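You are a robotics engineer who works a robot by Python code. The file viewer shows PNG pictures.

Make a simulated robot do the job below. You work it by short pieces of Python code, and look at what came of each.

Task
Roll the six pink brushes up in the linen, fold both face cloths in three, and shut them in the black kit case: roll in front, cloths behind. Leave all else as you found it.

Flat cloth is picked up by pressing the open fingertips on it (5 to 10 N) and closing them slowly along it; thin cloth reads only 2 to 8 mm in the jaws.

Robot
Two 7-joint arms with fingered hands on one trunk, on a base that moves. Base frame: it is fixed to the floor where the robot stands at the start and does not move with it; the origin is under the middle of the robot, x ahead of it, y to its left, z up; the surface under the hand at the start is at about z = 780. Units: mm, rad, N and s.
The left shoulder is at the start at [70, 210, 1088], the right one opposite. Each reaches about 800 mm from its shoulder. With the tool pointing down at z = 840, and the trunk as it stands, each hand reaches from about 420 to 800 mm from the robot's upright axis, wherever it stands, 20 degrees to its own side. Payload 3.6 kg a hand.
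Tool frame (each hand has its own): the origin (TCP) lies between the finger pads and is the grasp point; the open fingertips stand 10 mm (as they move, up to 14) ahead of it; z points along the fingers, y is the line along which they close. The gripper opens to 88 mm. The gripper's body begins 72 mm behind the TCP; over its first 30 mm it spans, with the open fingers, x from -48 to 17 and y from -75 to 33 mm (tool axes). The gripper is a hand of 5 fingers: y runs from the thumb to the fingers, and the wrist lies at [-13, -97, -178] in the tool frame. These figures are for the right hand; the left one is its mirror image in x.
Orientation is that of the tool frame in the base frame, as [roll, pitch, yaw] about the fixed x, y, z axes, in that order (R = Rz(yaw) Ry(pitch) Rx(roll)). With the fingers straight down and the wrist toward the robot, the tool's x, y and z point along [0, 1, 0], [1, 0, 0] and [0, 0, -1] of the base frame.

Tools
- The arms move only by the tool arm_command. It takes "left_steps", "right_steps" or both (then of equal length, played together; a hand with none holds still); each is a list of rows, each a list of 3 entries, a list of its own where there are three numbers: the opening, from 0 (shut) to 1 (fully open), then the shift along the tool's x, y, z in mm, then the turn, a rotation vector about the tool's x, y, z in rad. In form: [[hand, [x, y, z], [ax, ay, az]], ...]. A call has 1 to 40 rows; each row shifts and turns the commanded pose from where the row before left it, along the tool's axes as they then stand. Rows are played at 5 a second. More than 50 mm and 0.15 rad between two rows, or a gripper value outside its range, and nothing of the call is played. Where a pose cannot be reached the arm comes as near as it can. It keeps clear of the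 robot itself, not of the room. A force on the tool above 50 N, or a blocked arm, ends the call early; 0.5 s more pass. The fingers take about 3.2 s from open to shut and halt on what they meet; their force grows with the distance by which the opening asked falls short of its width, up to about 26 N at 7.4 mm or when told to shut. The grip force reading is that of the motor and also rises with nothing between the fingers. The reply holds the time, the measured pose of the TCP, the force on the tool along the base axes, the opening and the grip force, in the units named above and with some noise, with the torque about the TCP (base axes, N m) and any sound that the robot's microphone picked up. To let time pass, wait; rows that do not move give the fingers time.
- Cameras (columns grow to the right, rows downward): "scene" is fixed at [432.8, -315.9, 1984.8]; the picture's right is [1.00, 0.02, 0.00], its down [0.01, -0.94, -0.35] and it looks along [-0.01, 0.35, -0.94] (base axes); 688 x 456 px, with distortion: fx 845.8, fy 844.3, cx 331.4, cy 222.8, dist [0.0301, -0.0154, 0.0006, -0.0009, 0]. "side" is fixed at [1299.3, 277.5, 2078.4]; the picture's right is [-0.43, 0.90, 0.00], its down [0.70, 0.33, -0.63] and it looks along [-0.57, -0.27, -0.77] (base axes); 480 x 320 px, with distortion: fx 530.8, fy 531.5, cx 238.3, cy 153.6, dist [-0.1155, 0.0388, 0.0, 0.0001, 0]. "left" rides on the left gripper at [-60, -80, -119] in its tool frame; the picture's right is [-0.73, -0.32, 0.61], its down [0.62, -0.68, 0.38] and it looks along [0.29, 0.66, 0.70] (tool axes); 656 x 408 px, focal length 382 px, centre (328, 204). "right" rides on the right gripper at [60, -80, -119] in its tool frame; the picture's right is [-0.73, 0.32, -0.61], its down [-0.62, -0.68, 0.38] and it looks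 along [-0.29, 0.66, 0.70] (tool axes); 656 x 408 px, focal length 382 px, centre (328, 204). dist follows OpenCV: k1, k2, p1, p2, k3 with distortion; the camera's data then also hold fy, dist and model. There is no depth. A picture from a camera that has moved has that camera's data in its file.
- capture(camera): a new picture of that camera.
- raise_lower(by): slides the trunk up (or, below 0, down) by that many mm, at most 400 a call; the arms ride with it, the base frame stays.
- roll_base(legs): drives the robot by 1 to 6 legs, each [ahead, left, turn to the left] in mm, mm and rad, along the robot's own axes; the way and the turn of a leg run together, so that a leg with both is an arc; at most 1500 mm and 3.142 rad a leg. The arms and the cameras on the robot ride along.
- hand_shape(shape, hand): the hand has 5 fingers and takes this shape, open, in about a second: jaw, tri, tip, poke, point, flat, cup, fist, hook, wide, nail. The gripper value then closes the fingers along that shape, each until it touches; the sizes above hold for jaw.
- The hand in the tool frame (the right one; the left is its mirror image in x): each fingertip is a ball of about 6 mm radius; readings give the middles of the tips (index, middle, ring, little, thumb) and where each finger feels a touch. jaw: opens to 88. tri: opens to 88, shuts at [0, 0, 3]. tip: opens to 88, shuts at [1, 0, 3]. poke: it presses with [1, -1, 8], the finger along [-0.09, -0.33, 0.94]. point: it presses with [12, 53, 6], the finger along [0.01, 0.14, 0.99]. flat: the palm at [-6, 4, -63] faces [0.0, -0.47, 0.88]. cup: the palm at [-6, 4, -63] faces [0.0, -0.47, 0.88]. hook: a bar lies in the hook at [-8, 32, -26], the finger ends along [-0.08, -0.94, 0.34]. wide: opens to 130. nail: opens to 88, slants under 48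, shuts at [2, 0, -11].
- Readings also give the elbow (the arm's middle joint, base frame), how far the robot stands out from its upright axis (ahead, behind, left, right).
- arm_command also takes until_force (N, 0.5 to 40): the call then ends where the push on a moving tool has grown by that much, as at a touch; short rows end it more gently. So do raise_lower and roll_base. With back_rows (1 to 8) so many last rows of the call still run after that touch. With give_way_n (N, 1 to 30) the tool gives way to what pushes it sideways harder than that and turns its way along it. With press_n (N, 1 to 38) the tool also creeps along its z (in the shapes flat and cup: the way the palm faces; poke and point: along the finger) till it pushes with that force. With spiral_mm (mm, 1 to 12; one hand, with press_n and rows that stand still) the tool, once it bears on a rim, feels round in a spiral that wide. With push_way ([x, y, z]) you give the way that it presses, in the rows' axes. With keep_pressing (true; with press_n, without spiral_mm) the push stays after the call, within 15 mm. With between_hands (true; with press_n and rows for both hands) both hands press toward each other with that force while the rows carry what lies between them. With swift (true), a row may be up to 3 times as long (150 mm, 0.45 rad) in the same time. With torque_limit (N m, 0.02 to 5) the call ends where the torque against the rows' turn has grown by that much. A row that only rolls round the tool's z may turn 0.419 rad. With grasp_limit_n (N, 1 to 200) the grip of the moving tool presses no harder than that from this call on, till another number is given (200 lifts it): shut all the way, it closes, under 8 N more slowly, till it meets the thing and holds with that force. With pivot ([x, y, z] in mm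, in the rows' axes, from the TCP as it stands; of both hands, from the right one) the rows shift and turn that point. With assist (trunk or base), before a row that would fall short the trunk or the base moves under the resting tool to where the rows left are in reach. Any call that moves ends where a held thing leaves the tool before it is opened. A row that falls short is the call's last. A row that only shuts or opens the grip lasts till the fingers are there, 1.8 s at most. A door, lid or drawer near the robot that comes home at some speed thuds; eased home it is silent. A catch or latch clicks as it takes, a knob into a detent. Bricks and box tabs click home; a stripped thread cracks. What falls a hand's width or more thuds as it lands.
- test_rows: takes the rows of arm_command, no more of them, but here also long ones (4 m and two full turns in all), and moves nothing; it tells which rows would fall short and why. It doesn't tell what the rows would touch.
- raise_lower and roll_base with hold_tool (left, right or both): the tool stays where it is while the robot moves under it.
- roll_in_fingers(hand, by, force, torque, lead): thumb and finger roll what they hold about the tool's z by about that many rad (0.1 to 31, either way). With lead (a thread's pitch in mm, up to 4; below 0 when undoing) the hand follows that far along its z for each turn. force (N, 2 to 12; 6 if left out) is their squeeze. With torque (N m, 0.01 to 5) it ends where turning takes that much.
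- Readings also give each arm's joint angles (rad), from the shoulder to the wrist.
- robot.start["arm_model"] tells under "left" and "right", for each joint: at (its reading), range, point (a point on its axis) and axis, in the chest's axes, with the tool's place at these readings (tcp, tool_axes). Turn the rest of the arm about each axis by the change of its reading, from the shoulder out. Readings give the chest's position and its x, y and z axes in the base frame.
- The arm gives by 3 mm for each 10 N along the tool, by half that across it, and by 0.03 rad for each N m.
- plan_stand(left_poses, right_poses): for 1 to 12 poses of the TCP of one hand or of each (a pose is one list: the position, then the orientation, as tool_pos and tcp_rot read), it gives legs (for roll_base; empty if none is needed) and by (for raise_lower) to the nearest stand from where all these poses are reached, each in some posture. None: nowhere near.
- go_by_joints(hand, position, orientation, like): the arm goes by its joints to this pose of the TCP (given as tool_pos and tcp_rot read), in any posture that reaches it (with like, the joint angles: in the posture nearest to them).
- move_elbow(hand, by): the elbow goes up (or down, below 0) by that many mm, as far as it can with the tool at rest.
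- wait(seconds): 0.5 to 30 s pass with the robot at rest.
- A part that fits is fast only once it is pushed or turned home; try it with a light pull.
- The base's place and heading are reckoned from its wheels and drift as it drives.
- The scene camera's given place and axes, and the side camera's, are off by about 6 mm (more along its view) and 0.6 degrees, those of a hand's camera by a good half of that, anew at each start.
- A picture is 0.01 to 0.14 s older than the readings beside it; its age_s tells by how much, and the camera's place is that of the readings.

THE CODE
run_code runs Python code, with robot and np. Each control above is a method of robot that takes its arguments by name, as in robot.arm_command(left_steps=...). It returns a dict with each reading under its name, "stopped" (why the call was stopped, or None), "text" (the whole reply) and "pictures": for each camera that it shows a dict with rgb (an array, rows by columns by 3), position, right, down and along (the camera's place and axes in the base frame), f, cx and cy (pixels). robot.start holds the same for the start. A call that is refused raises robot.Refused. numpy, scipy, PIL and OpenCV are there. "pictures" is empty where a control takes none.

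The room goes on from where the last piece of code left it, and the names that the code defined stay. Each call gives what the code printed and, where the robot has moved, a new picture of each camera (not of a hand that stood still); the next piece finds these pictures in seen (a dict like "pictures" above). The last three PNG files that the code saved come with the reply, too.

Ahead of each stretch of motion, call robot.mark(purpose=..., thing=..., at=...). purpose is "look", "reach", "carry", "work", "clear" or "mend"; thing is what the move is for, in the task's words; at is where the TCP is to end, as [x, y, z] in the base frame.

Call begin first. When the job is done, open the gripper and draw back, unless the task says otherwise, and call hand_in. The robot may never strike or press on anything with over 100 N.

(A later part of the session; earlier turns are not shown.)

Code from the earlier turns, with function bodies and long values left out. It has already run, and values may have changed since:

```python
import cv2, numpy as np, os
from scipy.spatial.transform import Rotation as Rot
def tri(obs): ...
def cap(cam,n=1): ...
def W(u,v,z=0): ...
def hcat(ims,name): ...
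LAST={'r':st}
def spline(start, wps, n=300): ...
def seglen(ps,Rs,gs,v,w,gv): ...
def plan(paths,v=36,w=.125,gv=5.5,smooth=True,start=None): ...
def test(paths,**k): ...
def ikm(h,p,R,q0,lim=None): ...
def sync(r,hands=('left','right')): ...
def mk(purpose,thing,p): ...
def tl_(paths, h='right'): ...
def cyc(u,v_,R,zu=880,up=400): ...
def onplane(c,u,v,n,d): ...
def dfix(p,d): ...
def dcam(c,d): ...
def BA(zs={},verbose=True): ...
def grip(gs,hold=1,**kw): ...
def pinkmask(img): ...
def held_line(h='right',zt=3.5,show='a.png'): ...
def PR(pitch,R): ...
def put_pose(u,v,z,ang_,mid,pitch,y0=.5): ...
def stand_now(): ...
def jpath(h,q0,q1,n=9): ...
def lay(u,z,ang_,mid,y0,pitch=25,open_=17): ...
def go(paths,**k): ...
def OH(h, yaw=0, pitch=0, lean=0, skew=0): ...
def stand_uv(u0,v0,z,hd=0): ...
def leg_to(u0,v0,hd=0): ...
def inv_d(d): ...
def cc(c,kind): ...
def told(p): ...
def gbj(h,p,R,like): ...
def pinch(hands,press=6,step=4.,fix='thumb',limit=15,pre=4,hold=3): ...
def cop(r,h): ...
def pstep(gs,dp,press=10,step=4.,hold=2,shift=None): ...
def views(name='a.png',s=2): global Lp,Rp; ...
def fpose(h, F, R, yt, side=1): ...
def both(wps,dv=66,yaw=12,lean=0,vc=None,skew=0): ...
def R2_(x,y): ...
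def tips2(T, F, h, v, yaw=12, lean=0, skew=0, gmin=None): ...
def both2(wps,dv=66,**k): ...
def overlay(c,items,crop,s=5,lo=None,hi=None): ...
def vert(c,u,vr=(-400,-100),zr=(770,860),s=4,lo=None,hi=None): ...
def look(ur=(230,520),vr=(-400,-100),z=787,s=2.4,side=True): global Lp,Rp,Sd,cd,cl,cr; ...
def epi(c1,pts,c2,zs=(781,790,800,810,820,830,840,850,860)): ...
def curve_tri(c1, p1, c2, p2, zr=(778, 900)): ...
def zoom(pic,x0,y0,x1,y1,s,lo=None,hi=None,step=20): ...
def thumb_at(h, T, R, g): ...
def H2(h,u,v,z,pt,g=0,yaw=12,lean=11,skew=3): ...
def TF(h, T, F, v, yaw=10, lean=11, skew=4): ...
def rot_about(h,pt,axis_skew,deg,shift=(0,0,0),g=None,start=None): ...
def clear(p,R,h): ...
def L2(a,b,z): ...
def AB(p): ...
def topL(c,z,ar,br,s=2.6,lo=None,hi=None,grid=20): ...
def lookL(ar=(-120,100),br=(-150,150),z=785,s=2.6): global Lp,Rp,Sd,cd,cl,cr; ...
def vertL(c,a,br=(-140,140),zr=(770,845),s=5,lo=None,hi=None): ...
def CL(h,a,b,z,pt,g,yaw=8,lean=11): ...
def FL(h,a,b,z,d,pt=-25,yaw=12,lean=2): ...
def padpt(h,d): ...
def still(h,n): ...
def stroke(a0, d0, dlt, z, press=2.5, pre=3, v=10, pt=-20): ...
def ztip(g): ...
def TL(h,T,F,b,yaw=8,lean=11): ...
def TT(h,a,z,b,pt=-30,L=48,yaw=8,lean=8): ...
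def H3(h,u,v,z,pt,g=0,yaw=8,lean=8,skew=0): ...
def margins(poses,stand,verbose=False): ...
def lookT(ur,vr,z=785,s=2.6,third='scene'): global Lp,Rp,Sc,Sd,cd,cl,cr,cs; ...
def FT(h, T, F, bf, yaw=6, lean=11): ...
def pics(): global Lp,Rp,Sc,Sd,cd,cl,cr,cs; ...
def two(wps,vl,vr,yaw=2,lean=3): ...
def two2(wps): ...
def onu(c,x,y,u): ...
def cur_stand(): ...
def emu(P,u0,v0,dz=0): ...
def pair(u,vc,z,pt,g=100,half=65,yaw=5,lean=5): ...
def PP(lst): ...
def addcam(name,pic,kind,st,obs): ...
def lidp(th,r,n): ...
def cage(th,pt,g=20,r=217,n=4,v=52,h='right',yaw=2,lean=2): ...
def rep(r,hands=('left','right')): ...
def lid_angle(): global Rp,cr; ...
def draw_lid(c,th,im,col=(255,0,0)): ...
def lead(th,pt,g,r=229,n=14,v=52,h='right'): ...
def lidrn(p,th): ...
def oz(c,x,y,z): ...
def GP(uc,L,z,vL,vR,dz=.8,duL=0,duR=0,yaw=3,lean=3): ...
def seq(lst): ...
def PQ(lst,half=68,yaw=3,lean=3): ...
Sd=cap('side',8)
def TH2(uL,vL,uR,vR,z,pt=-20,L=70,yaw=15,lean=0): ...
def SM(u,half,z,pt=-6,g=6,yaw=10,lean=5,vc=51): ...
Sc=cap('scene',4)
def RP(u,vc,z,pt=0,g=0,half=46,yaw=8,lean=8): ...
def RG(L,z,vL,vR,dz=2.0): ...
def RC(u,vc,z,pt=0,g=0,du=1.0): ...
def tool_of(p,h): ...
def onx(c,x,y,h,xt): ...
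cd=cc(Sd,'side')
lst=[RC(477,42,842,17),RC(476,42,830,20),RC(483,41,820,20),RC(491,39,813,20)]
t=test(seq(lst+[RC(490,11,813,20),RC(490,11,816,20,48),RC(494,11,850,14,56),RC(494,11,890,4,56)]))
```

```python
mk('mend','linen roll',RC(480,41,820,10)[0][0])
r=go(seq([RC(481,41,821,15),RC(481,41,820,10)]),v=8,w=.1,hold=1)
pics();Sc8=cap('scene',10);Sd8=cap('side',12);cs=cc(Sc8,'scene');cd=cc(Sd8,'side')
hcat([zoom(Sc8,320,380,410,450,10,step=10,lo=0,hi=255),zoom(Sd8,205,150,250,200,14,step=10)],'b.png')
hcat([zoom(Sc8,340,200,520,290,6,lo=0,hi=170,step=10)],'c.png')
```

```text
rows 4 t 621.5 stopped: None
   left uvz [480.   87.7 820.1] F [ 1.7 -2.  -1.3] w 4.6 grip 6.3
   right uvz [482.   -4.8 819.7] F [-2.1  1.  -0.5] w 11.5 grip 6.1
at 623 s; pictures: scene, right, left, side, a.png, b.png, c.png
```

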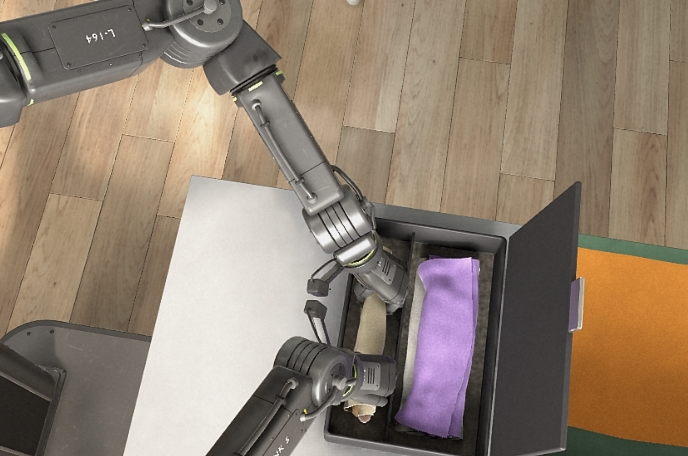

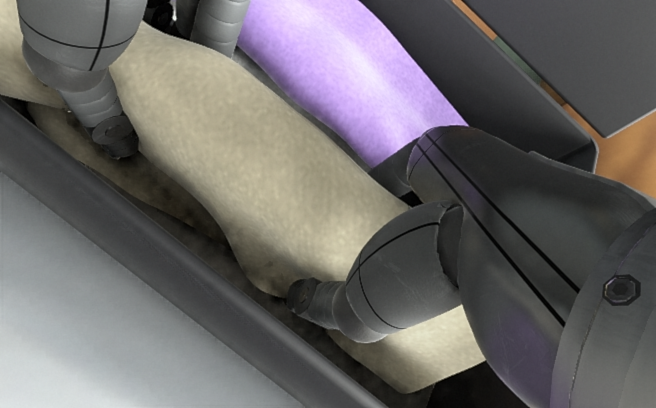

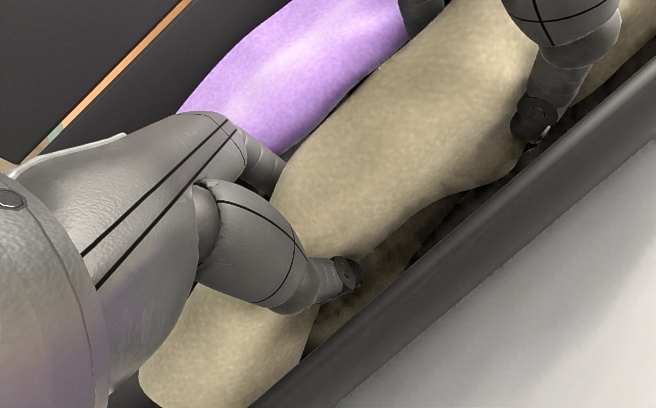

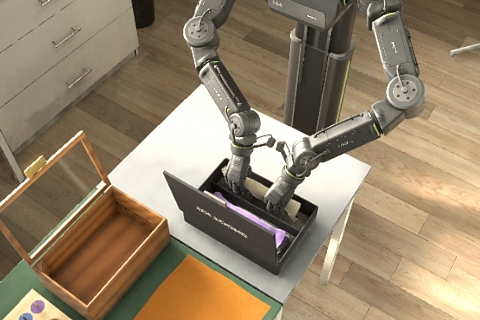

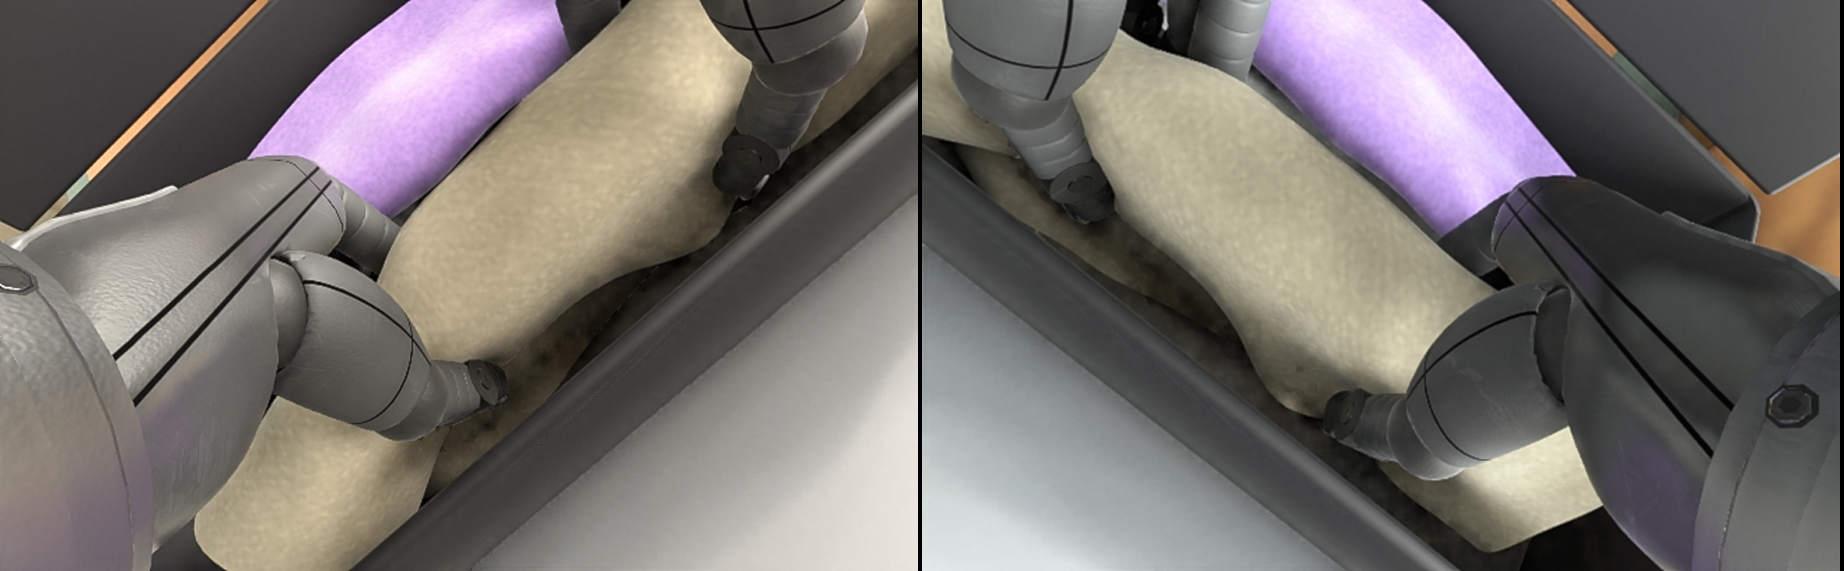

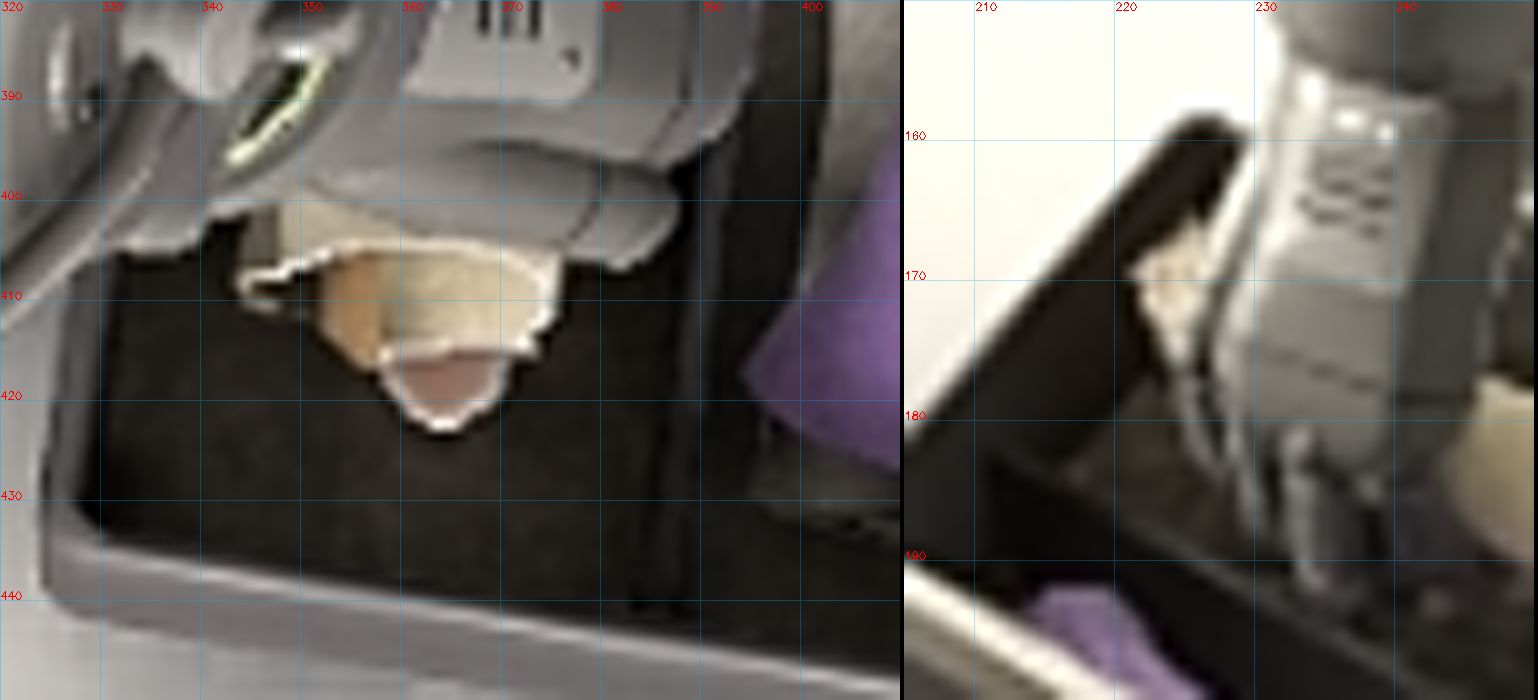

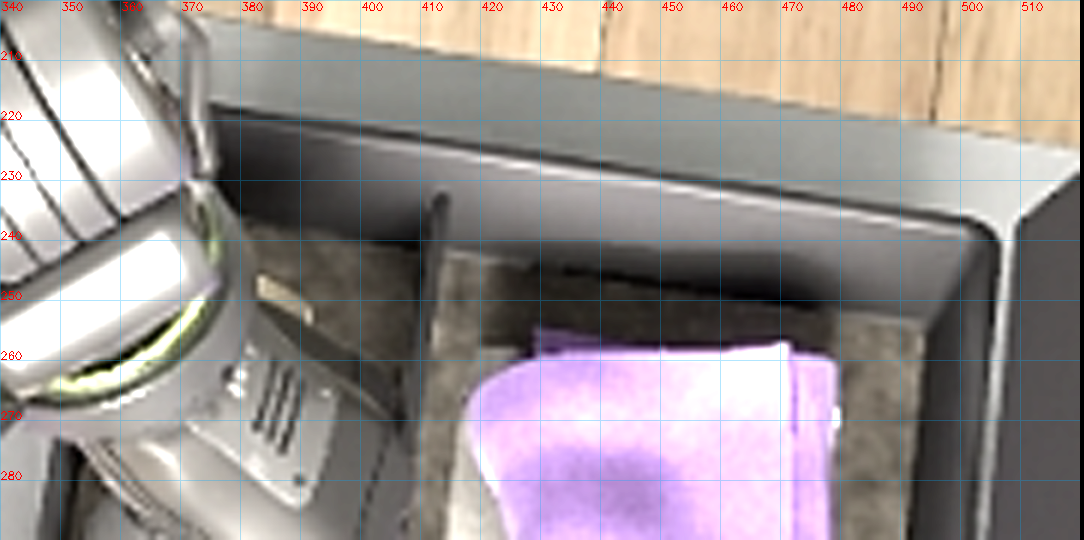

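```python
print(oz(cs,364.5,423,830),oz(cs,365,415,835),oz(cs,362,404,850),oz(cs,382,407,835),oz(cs,356,417,825))
mk('work','pink brushes',RC(481,6,820,10)[1][0])
r=go(seq([RC(481,24,820,10)]),v=10)
r=go(seq([RC(481,7,820,10)]),v=4,until_force=8,hold=1)
pics();Sc8=cap('scene',10);Sd8=cap('side',12);cs=cc(Sc8,'scene');cd=cc(Sd8,'side')
hcat([zoom(Sc8,320,380,410,450,10,step=10,lo=0,hi=255),zoom(Sd8,205,150,250,200,14,step=10)],'b.png')
```

```text
[497.9 -75.8 830. ] [496.9 -66.  835. ] [490.5 -54.7 850. ] [517.9 -51.8 835. ] [485.5 -69.2 825. ]
rows 2 t 623.5 stopped: None
   left uvz [479.6  70.5 819.9] F [ 1.2 -0.7 -1.3] w 4.6 grip 5.8
   right uvz [481.6 -21.8 819.6] F [-1.9  0.5 -0.9] w 11.5 grip 6.0
rows 6 t 625.2 stopped: None
   left uvz [479.5  55.1 819.5] F [ 1.5  2.6 -0.9] w 4.6 grip 6.0
   right uvz [481.1 -37.6 819.5] F [-1.9  2.7 -0.6] w 11.3 grip 6.4
at 628 s; pictures: scene, right, left, side, a.png, b.png
```

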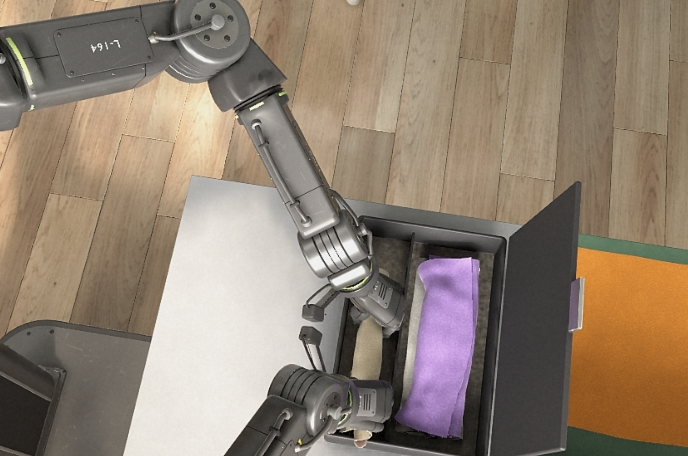

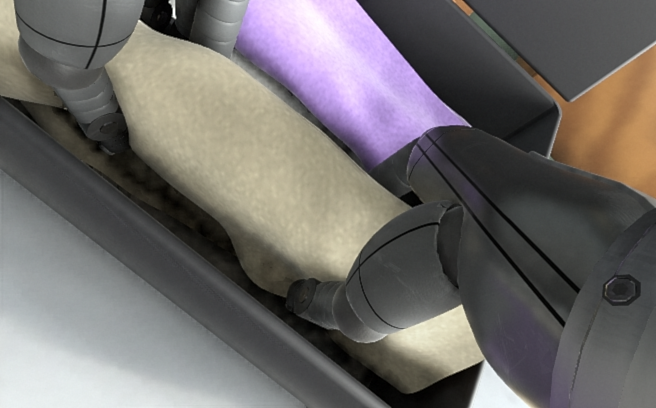

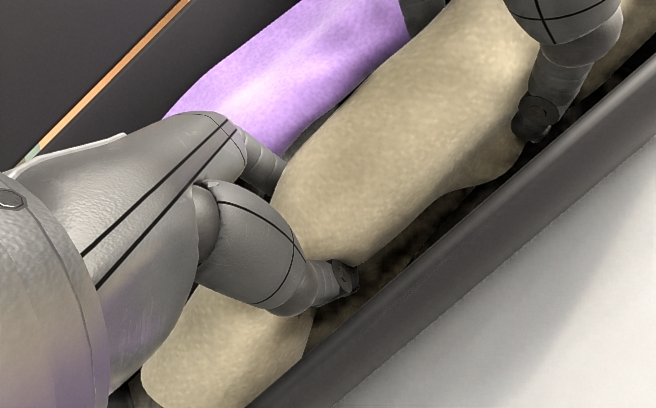

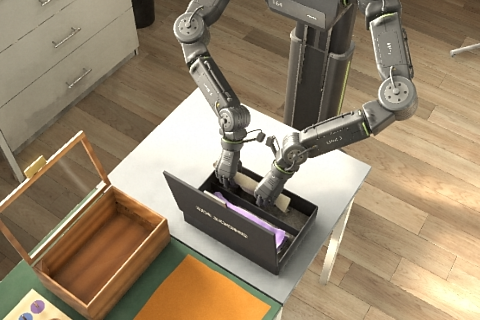

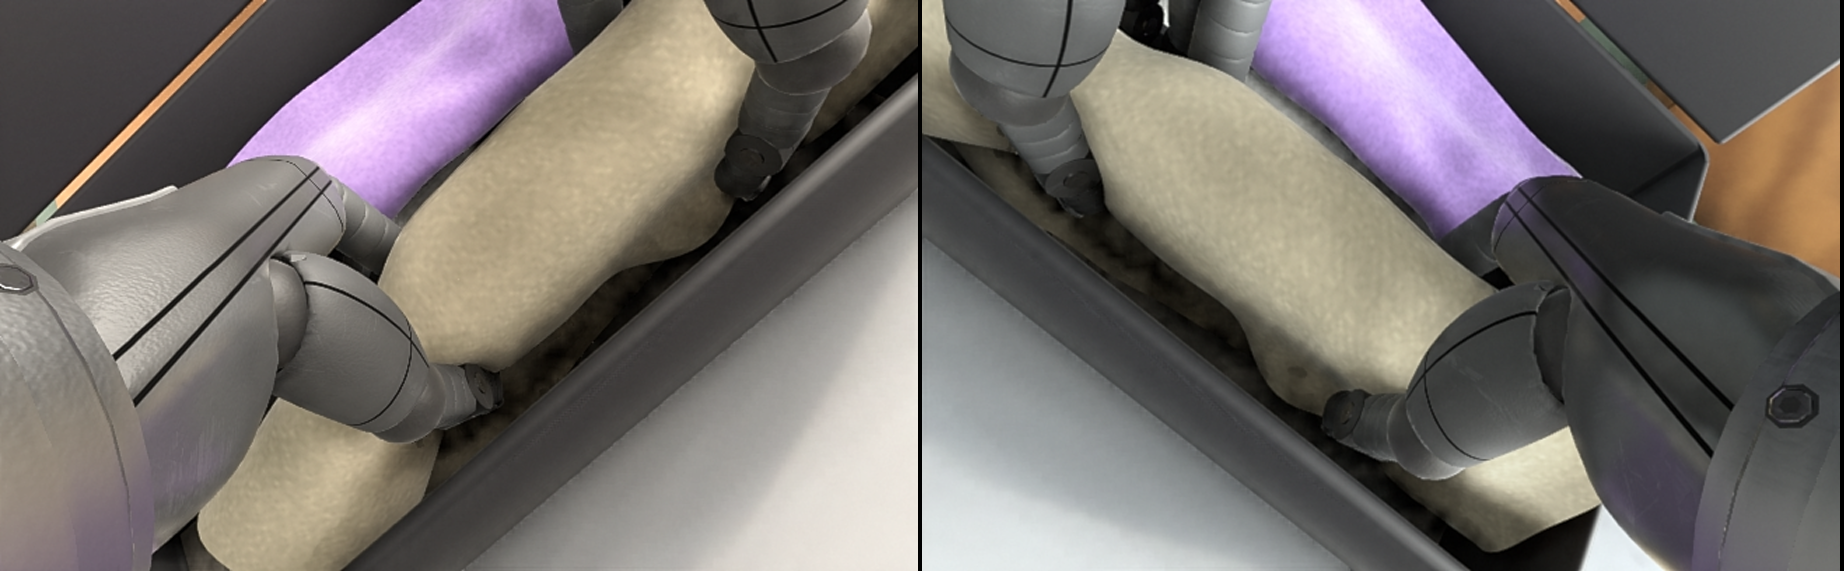

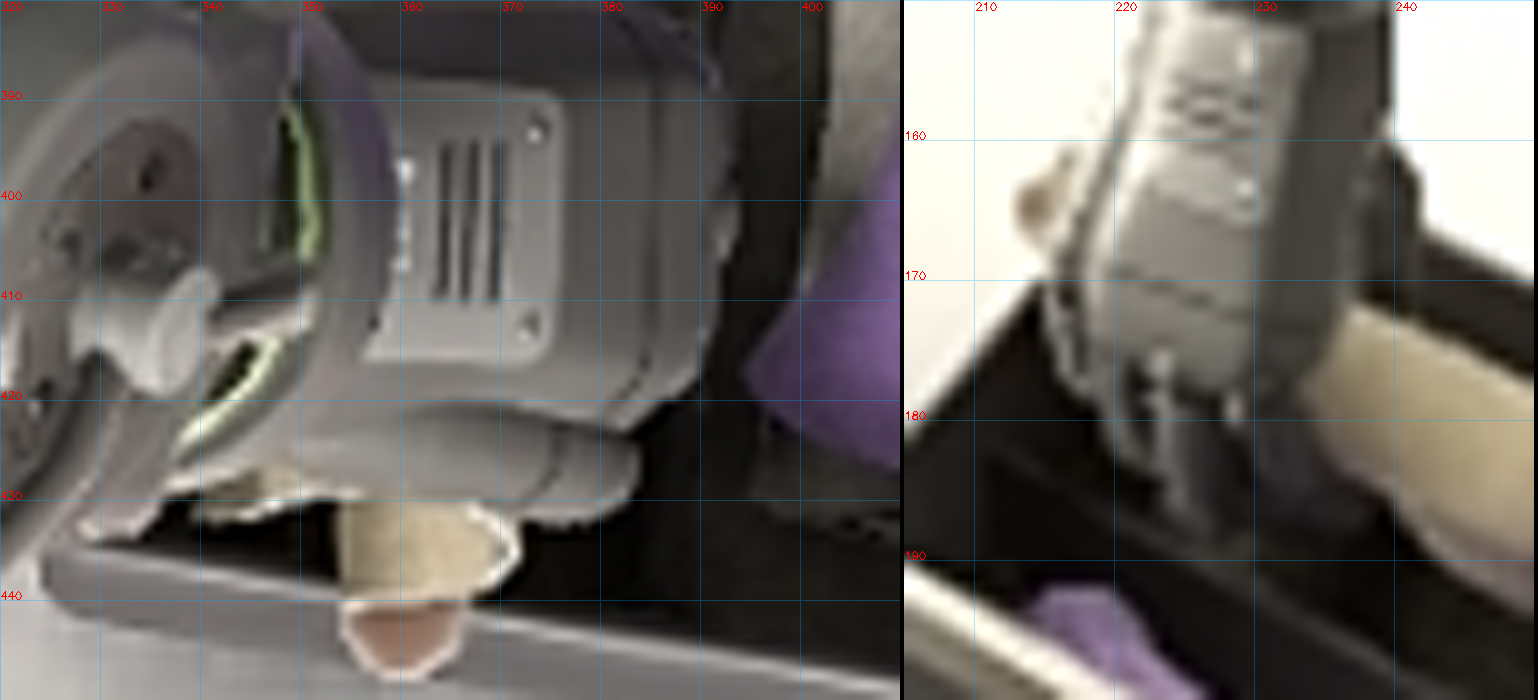

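```python
for o in([(cs,360,445),(cd,214.3,165)],[(cs,360,447.5),(cd,213,164.5)]):
    p,res=tri(o);print(AB(p),np.round(res,1))
print(LAST['r']['right_fingertips'],LAST['r']['left_fingertips'])
```

```text
[ 495.5 -108.3  859.8] [0.4 0.4]
[ 496.3 -111.8  860.6] [0.1 0.1]
[[4.8, 9.7, 2.8], [-9.4, 11.3, 1.8], [-23.2, 6.8, 0.6], [-35.8, 10.2, -10.3], [1.1, -10.3, 1.8]] [[-5.0, 10.1, 4.4], [9.2, 8.0, 1.3], [23.1, 2.5, 0.2], [35.6, 2.8, -10.0], [1.2, -7.0, 1.7]]
at 628 s; pictures: none, as the robot has not moved
```

```python
def RT(u,vr_,z,pt,tilt,g=0):
    a,b=RC(u,vr_+46.4,z,pt,g);Rt=Rot.from_rotvec(W(1,0,0)*np.radians(tilt)).as_matrix();o=b[0]
    return (o+Rt@(a[0]-o),Rt@a[1],g),(o,Rt@b[1],g)
x=RT(481,-8,817,8,13);print(AB(x[0][0]),AB(x[1][0]))
lst=[RT(481,-16,820,10,2),RT(481,-7,817.5,8,13)]
print(test(seq(lst+[RT(481,-34,817.5,8,13)]))[:300])
r=go(seq(lst),v=9,w=.08,until_force=8)
pics();Sc8=cap('scene',10);Sd8=cap('side',12);cs=cc(Sc8,'scene');cd=cc(Sd8,'side')
hcat([zoom(Sc8,320,380,410,450,10,step=10,lo=0,hi=255),zoom(Sd8,205,150,250,200,14,step=10)],'b.png')
```

```text
[480.   82.4 837.9] [482.  -8. 817.]
every row is in reach
left fingertips at the last pose, as now bent (base frame): [[490.0, -20.0, 832.0], [492.0, -6.0, 835.0], [491.0, 8.0, 839.0], [497.0, 19.0, 849.0], [476.0, -10.0, 837.0]]
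right fingertips at the last pose, as now bent (base frame): [[481.0, -97.0, 815.0], [482.0, -110.0, 811.0
rows 6 t 629.8 stopped: None
   left uvz [478.8  83.7 837.9] F [ 0.6  0.5 -1.3] w 4.6 grip 6.4
   right uvz [481.6  -6.5 817.1] F [-2.5 -1.1 -1.6] w 11.3 grip 5.9
at 633 s; pictures: scene, right, left, side, a.png, b.png
```

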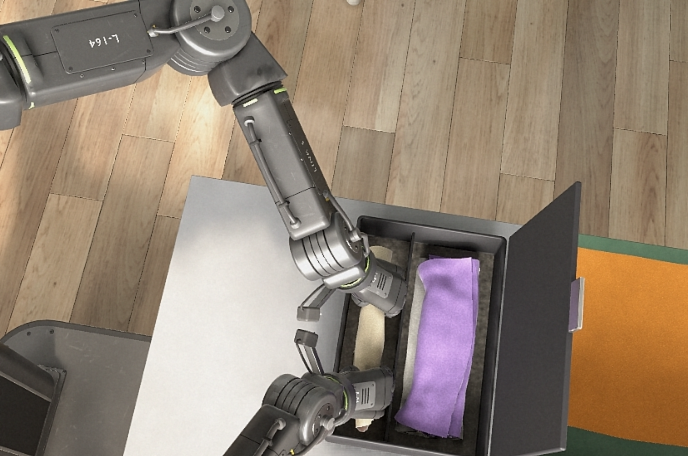

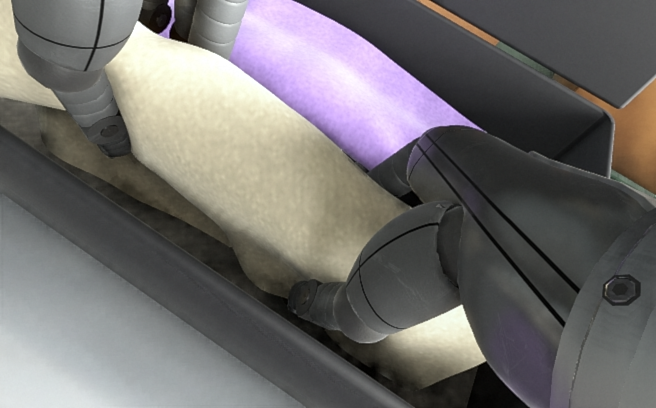

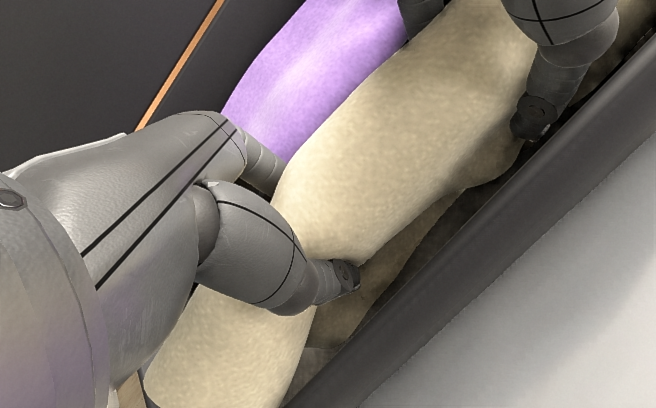

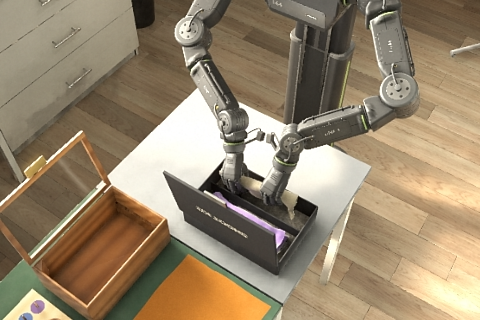

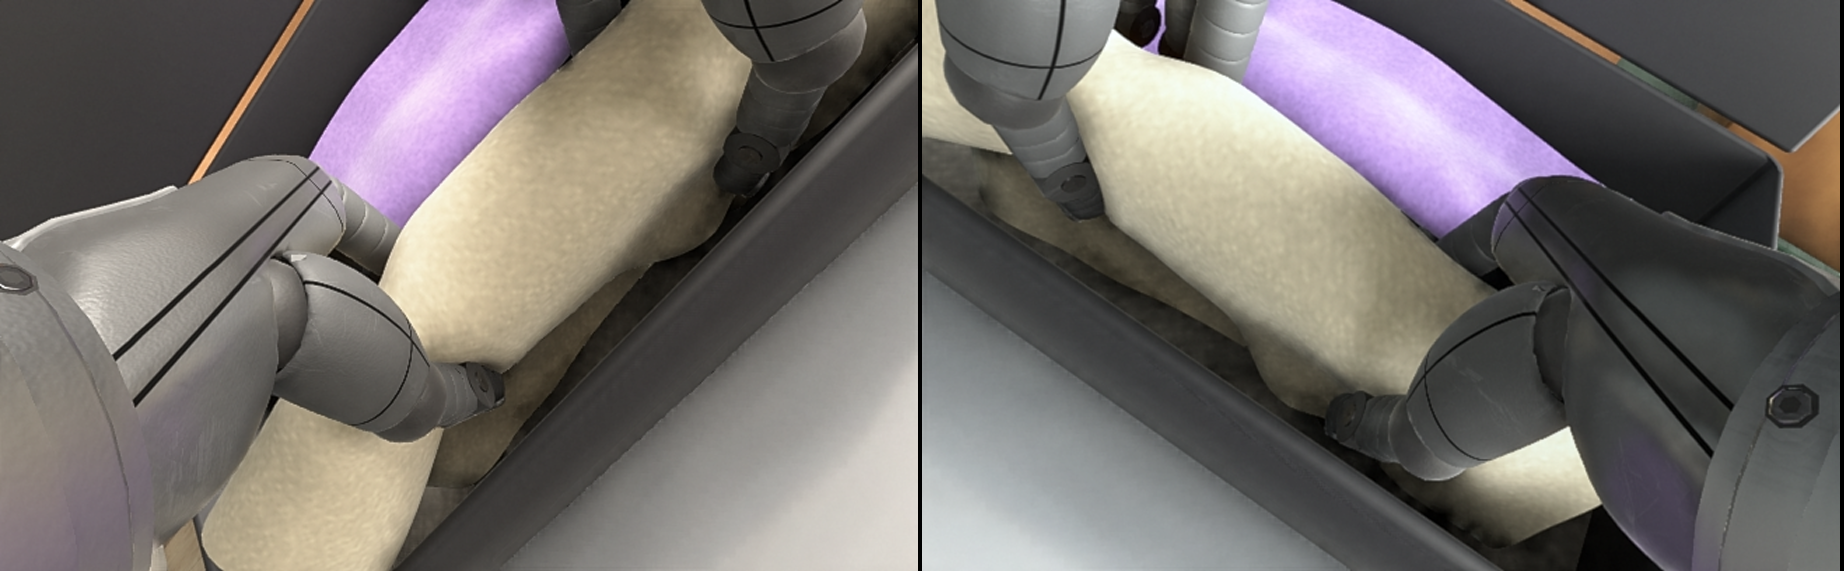

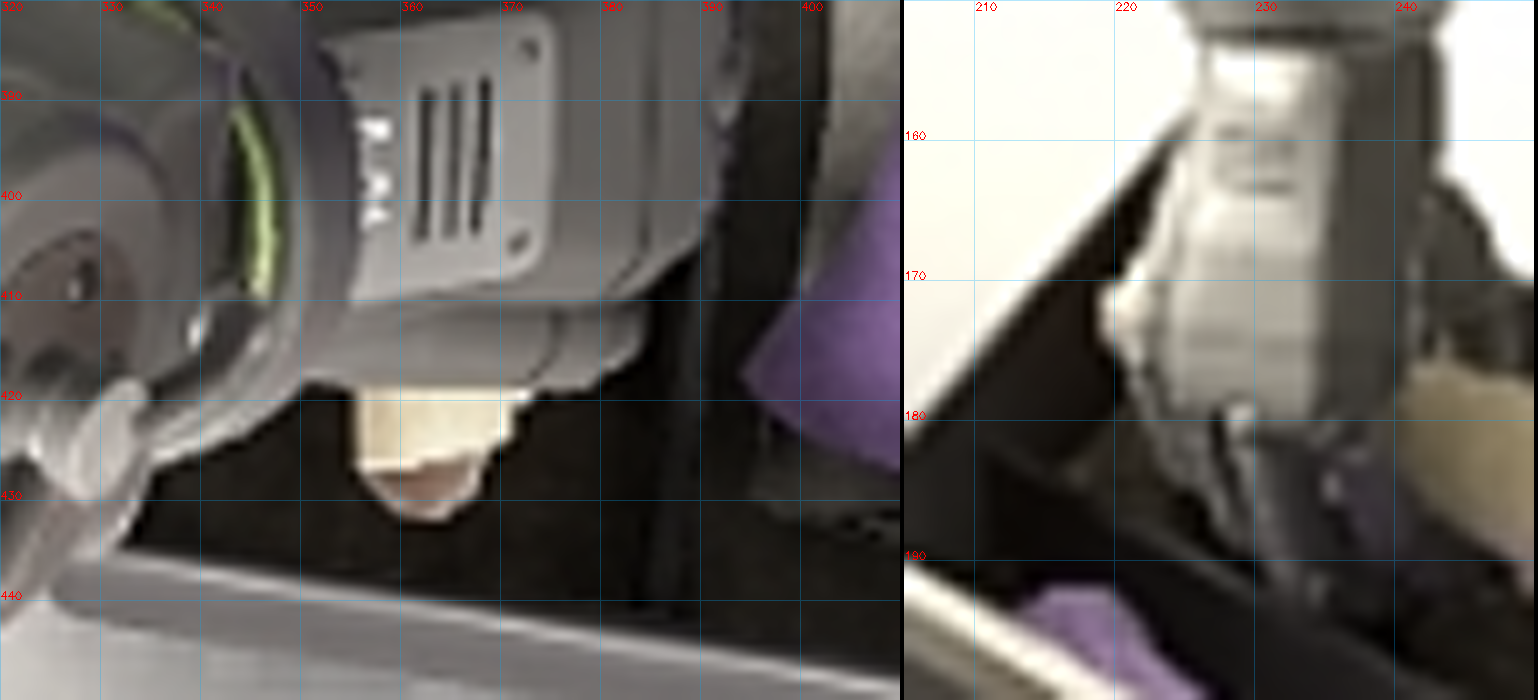

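```python
p,res=tri([(cs,362,431.5),(cd,219.2,172)]);hp=AB(p);print(hp,np.round(res,1))
if hp[2]<845:
    r=go(seq([RT(481,-33,817,8,13.5)]),v=4.5,until_force=7,hold=1)
    pics();Sc8=cap('scene',10);Sd8=cap('side',12);cs=cc(Sc8,'scene');cd=cc(Sd8,'side')
    hcat([zoom(Sc8,320,380,410,456,10,step=10,lo=0,hi=255),zoom(Sd8,205,150,250,200,14,step=10)],'b.png')
```

```text
[496.5 -89.4 841.6] [0.6 0.6]
rows 7 t 635.1 stopped: None
   left uvz [479.   57.6 838.1] F [ 1.8  1.1 -0.9] w 4.6 grip 5.4
   right uvz [481.8 -32.7 817. ] F [-2.7 -0.5 -1.8] w 11.0 grip 6.0
at 639 s; pictures: scene, right, left, side, a.png, b.png
```

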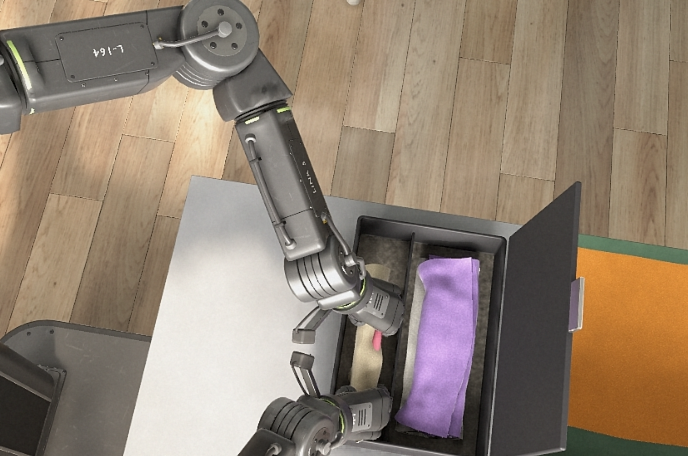

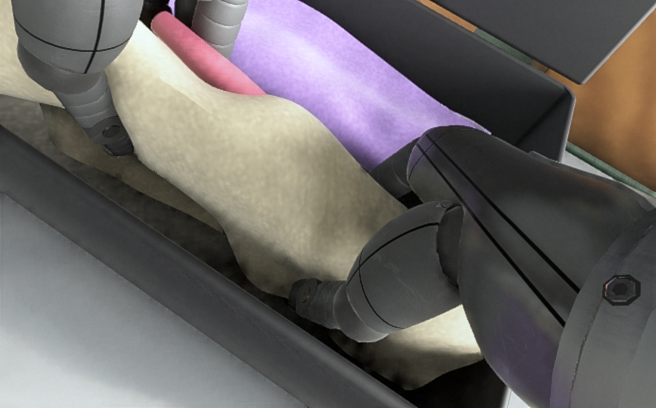

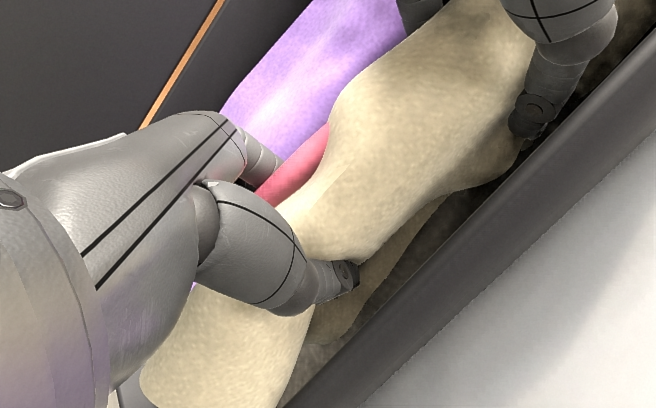

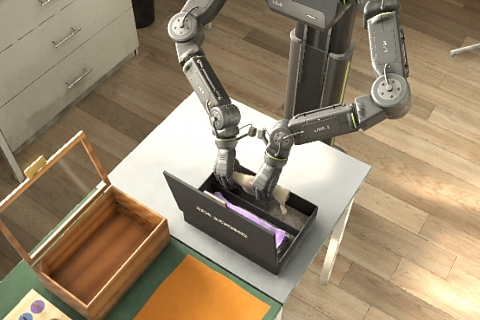

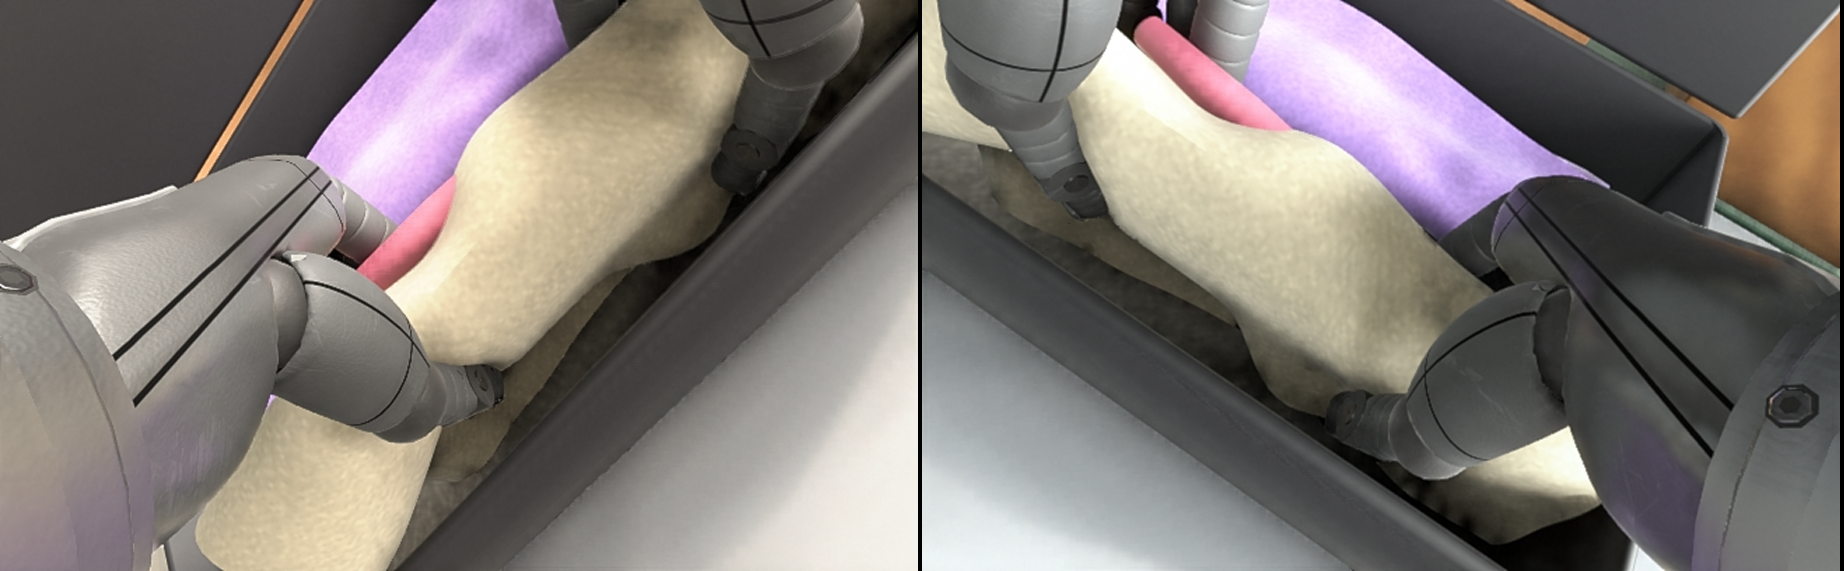

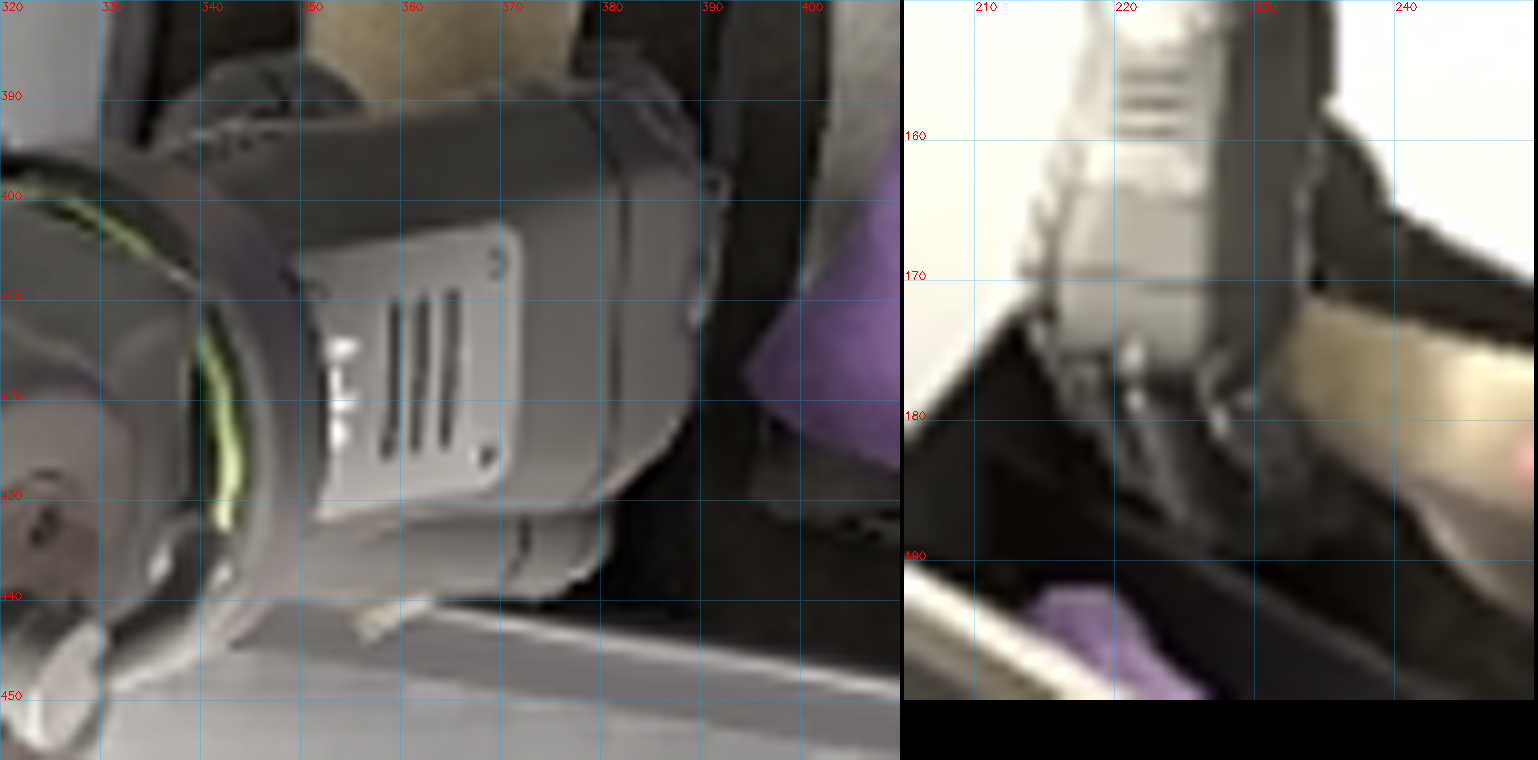

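```python
Lp=cap('left',4);Rp=cap('right',4)
hcat([zoom(Lp,220,30,440,260,4),zoom(Rp,120,0,380,200,4)],'a.png')
hcat([zoom(Sc8,335,255,410,400,7,step=10,lo=0,hi=255),zoom(Sd8,225,160,305,230,12,step=10)],'b.png')
```

```text
at 643 s; pictures: a.png, b.png
```

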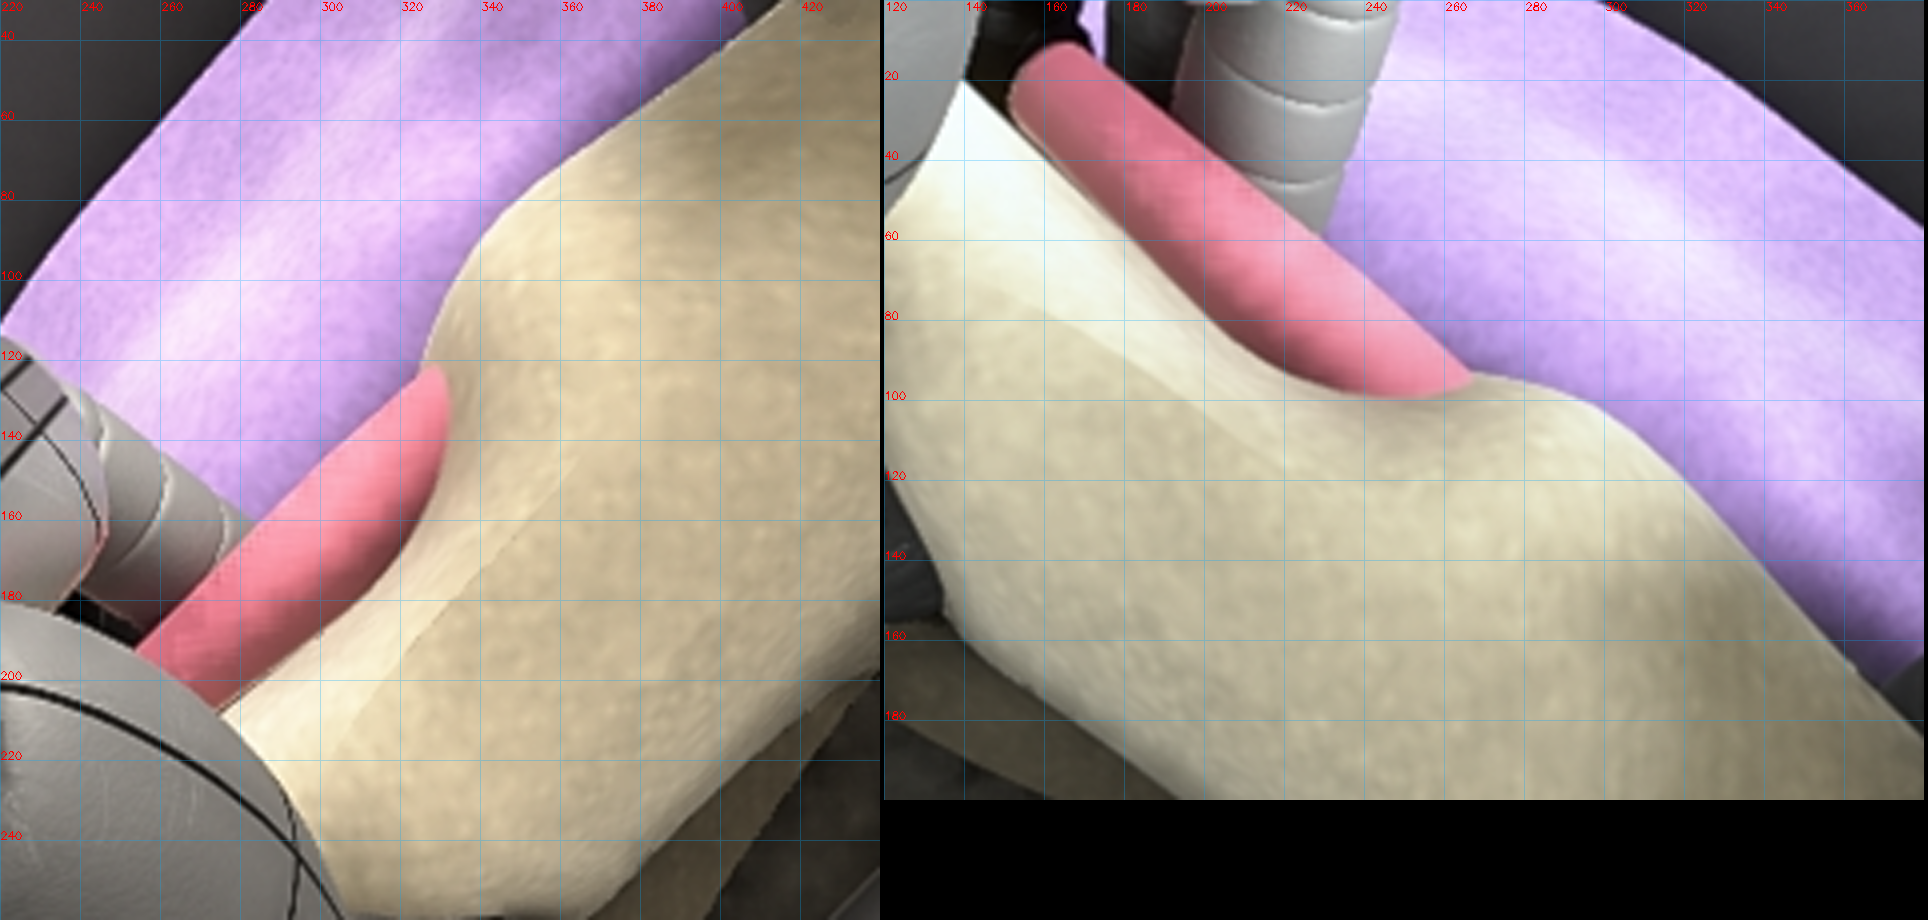

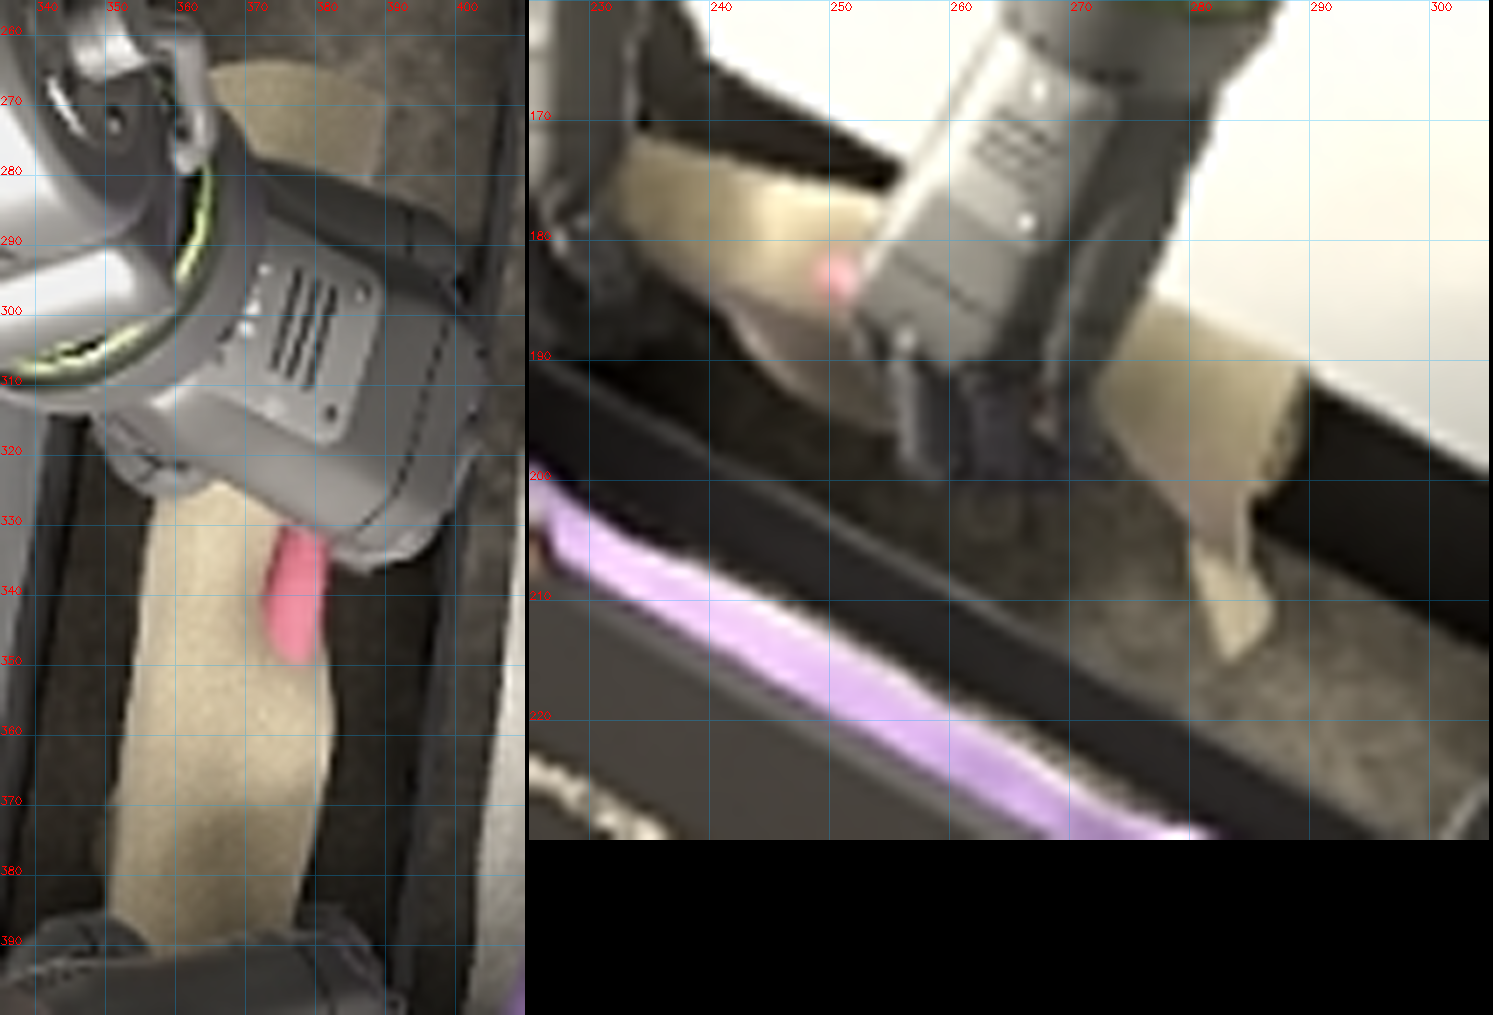

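```python
print(oz(cs,372,263.5,870),oz(cs,378,349.5,862))
p,res=tri([(cc(Rp,'right'),158,17),(cs,381,322)]);print(AB(p),res)
lst=[RT(482,0,818,6,5),RT(485,27,817,2,0)]
mk('mend','linen roll',lst[-1][1][0])
r=go(seq(lst),v=11,w=.08,until_force=8)
pics();hcat([zoom(Sd,225,160,325,250,9,step=10),zoom(Sc,320,225,420,456,4,step=10)],'b.png')
```

```text
[474.9 135.3 870. ] [500.7  18.7 862. ]
[498.   53.7 878.9] [1.5300887087066577, 1.5300887087067798]
rows 7 t 646.5 stopped: None
   left uvz [482.8 120.2 816.2] F [ 1.1 -0.9 -1. ] w 4.8 grip 3.0
   right uvz [485.1  27.4 816.4] F [-2.  -0.5 -1.2] w 11.0 grip 5.9
at 646 s; pictures: scene, right, left, side, a.png, b.png
```

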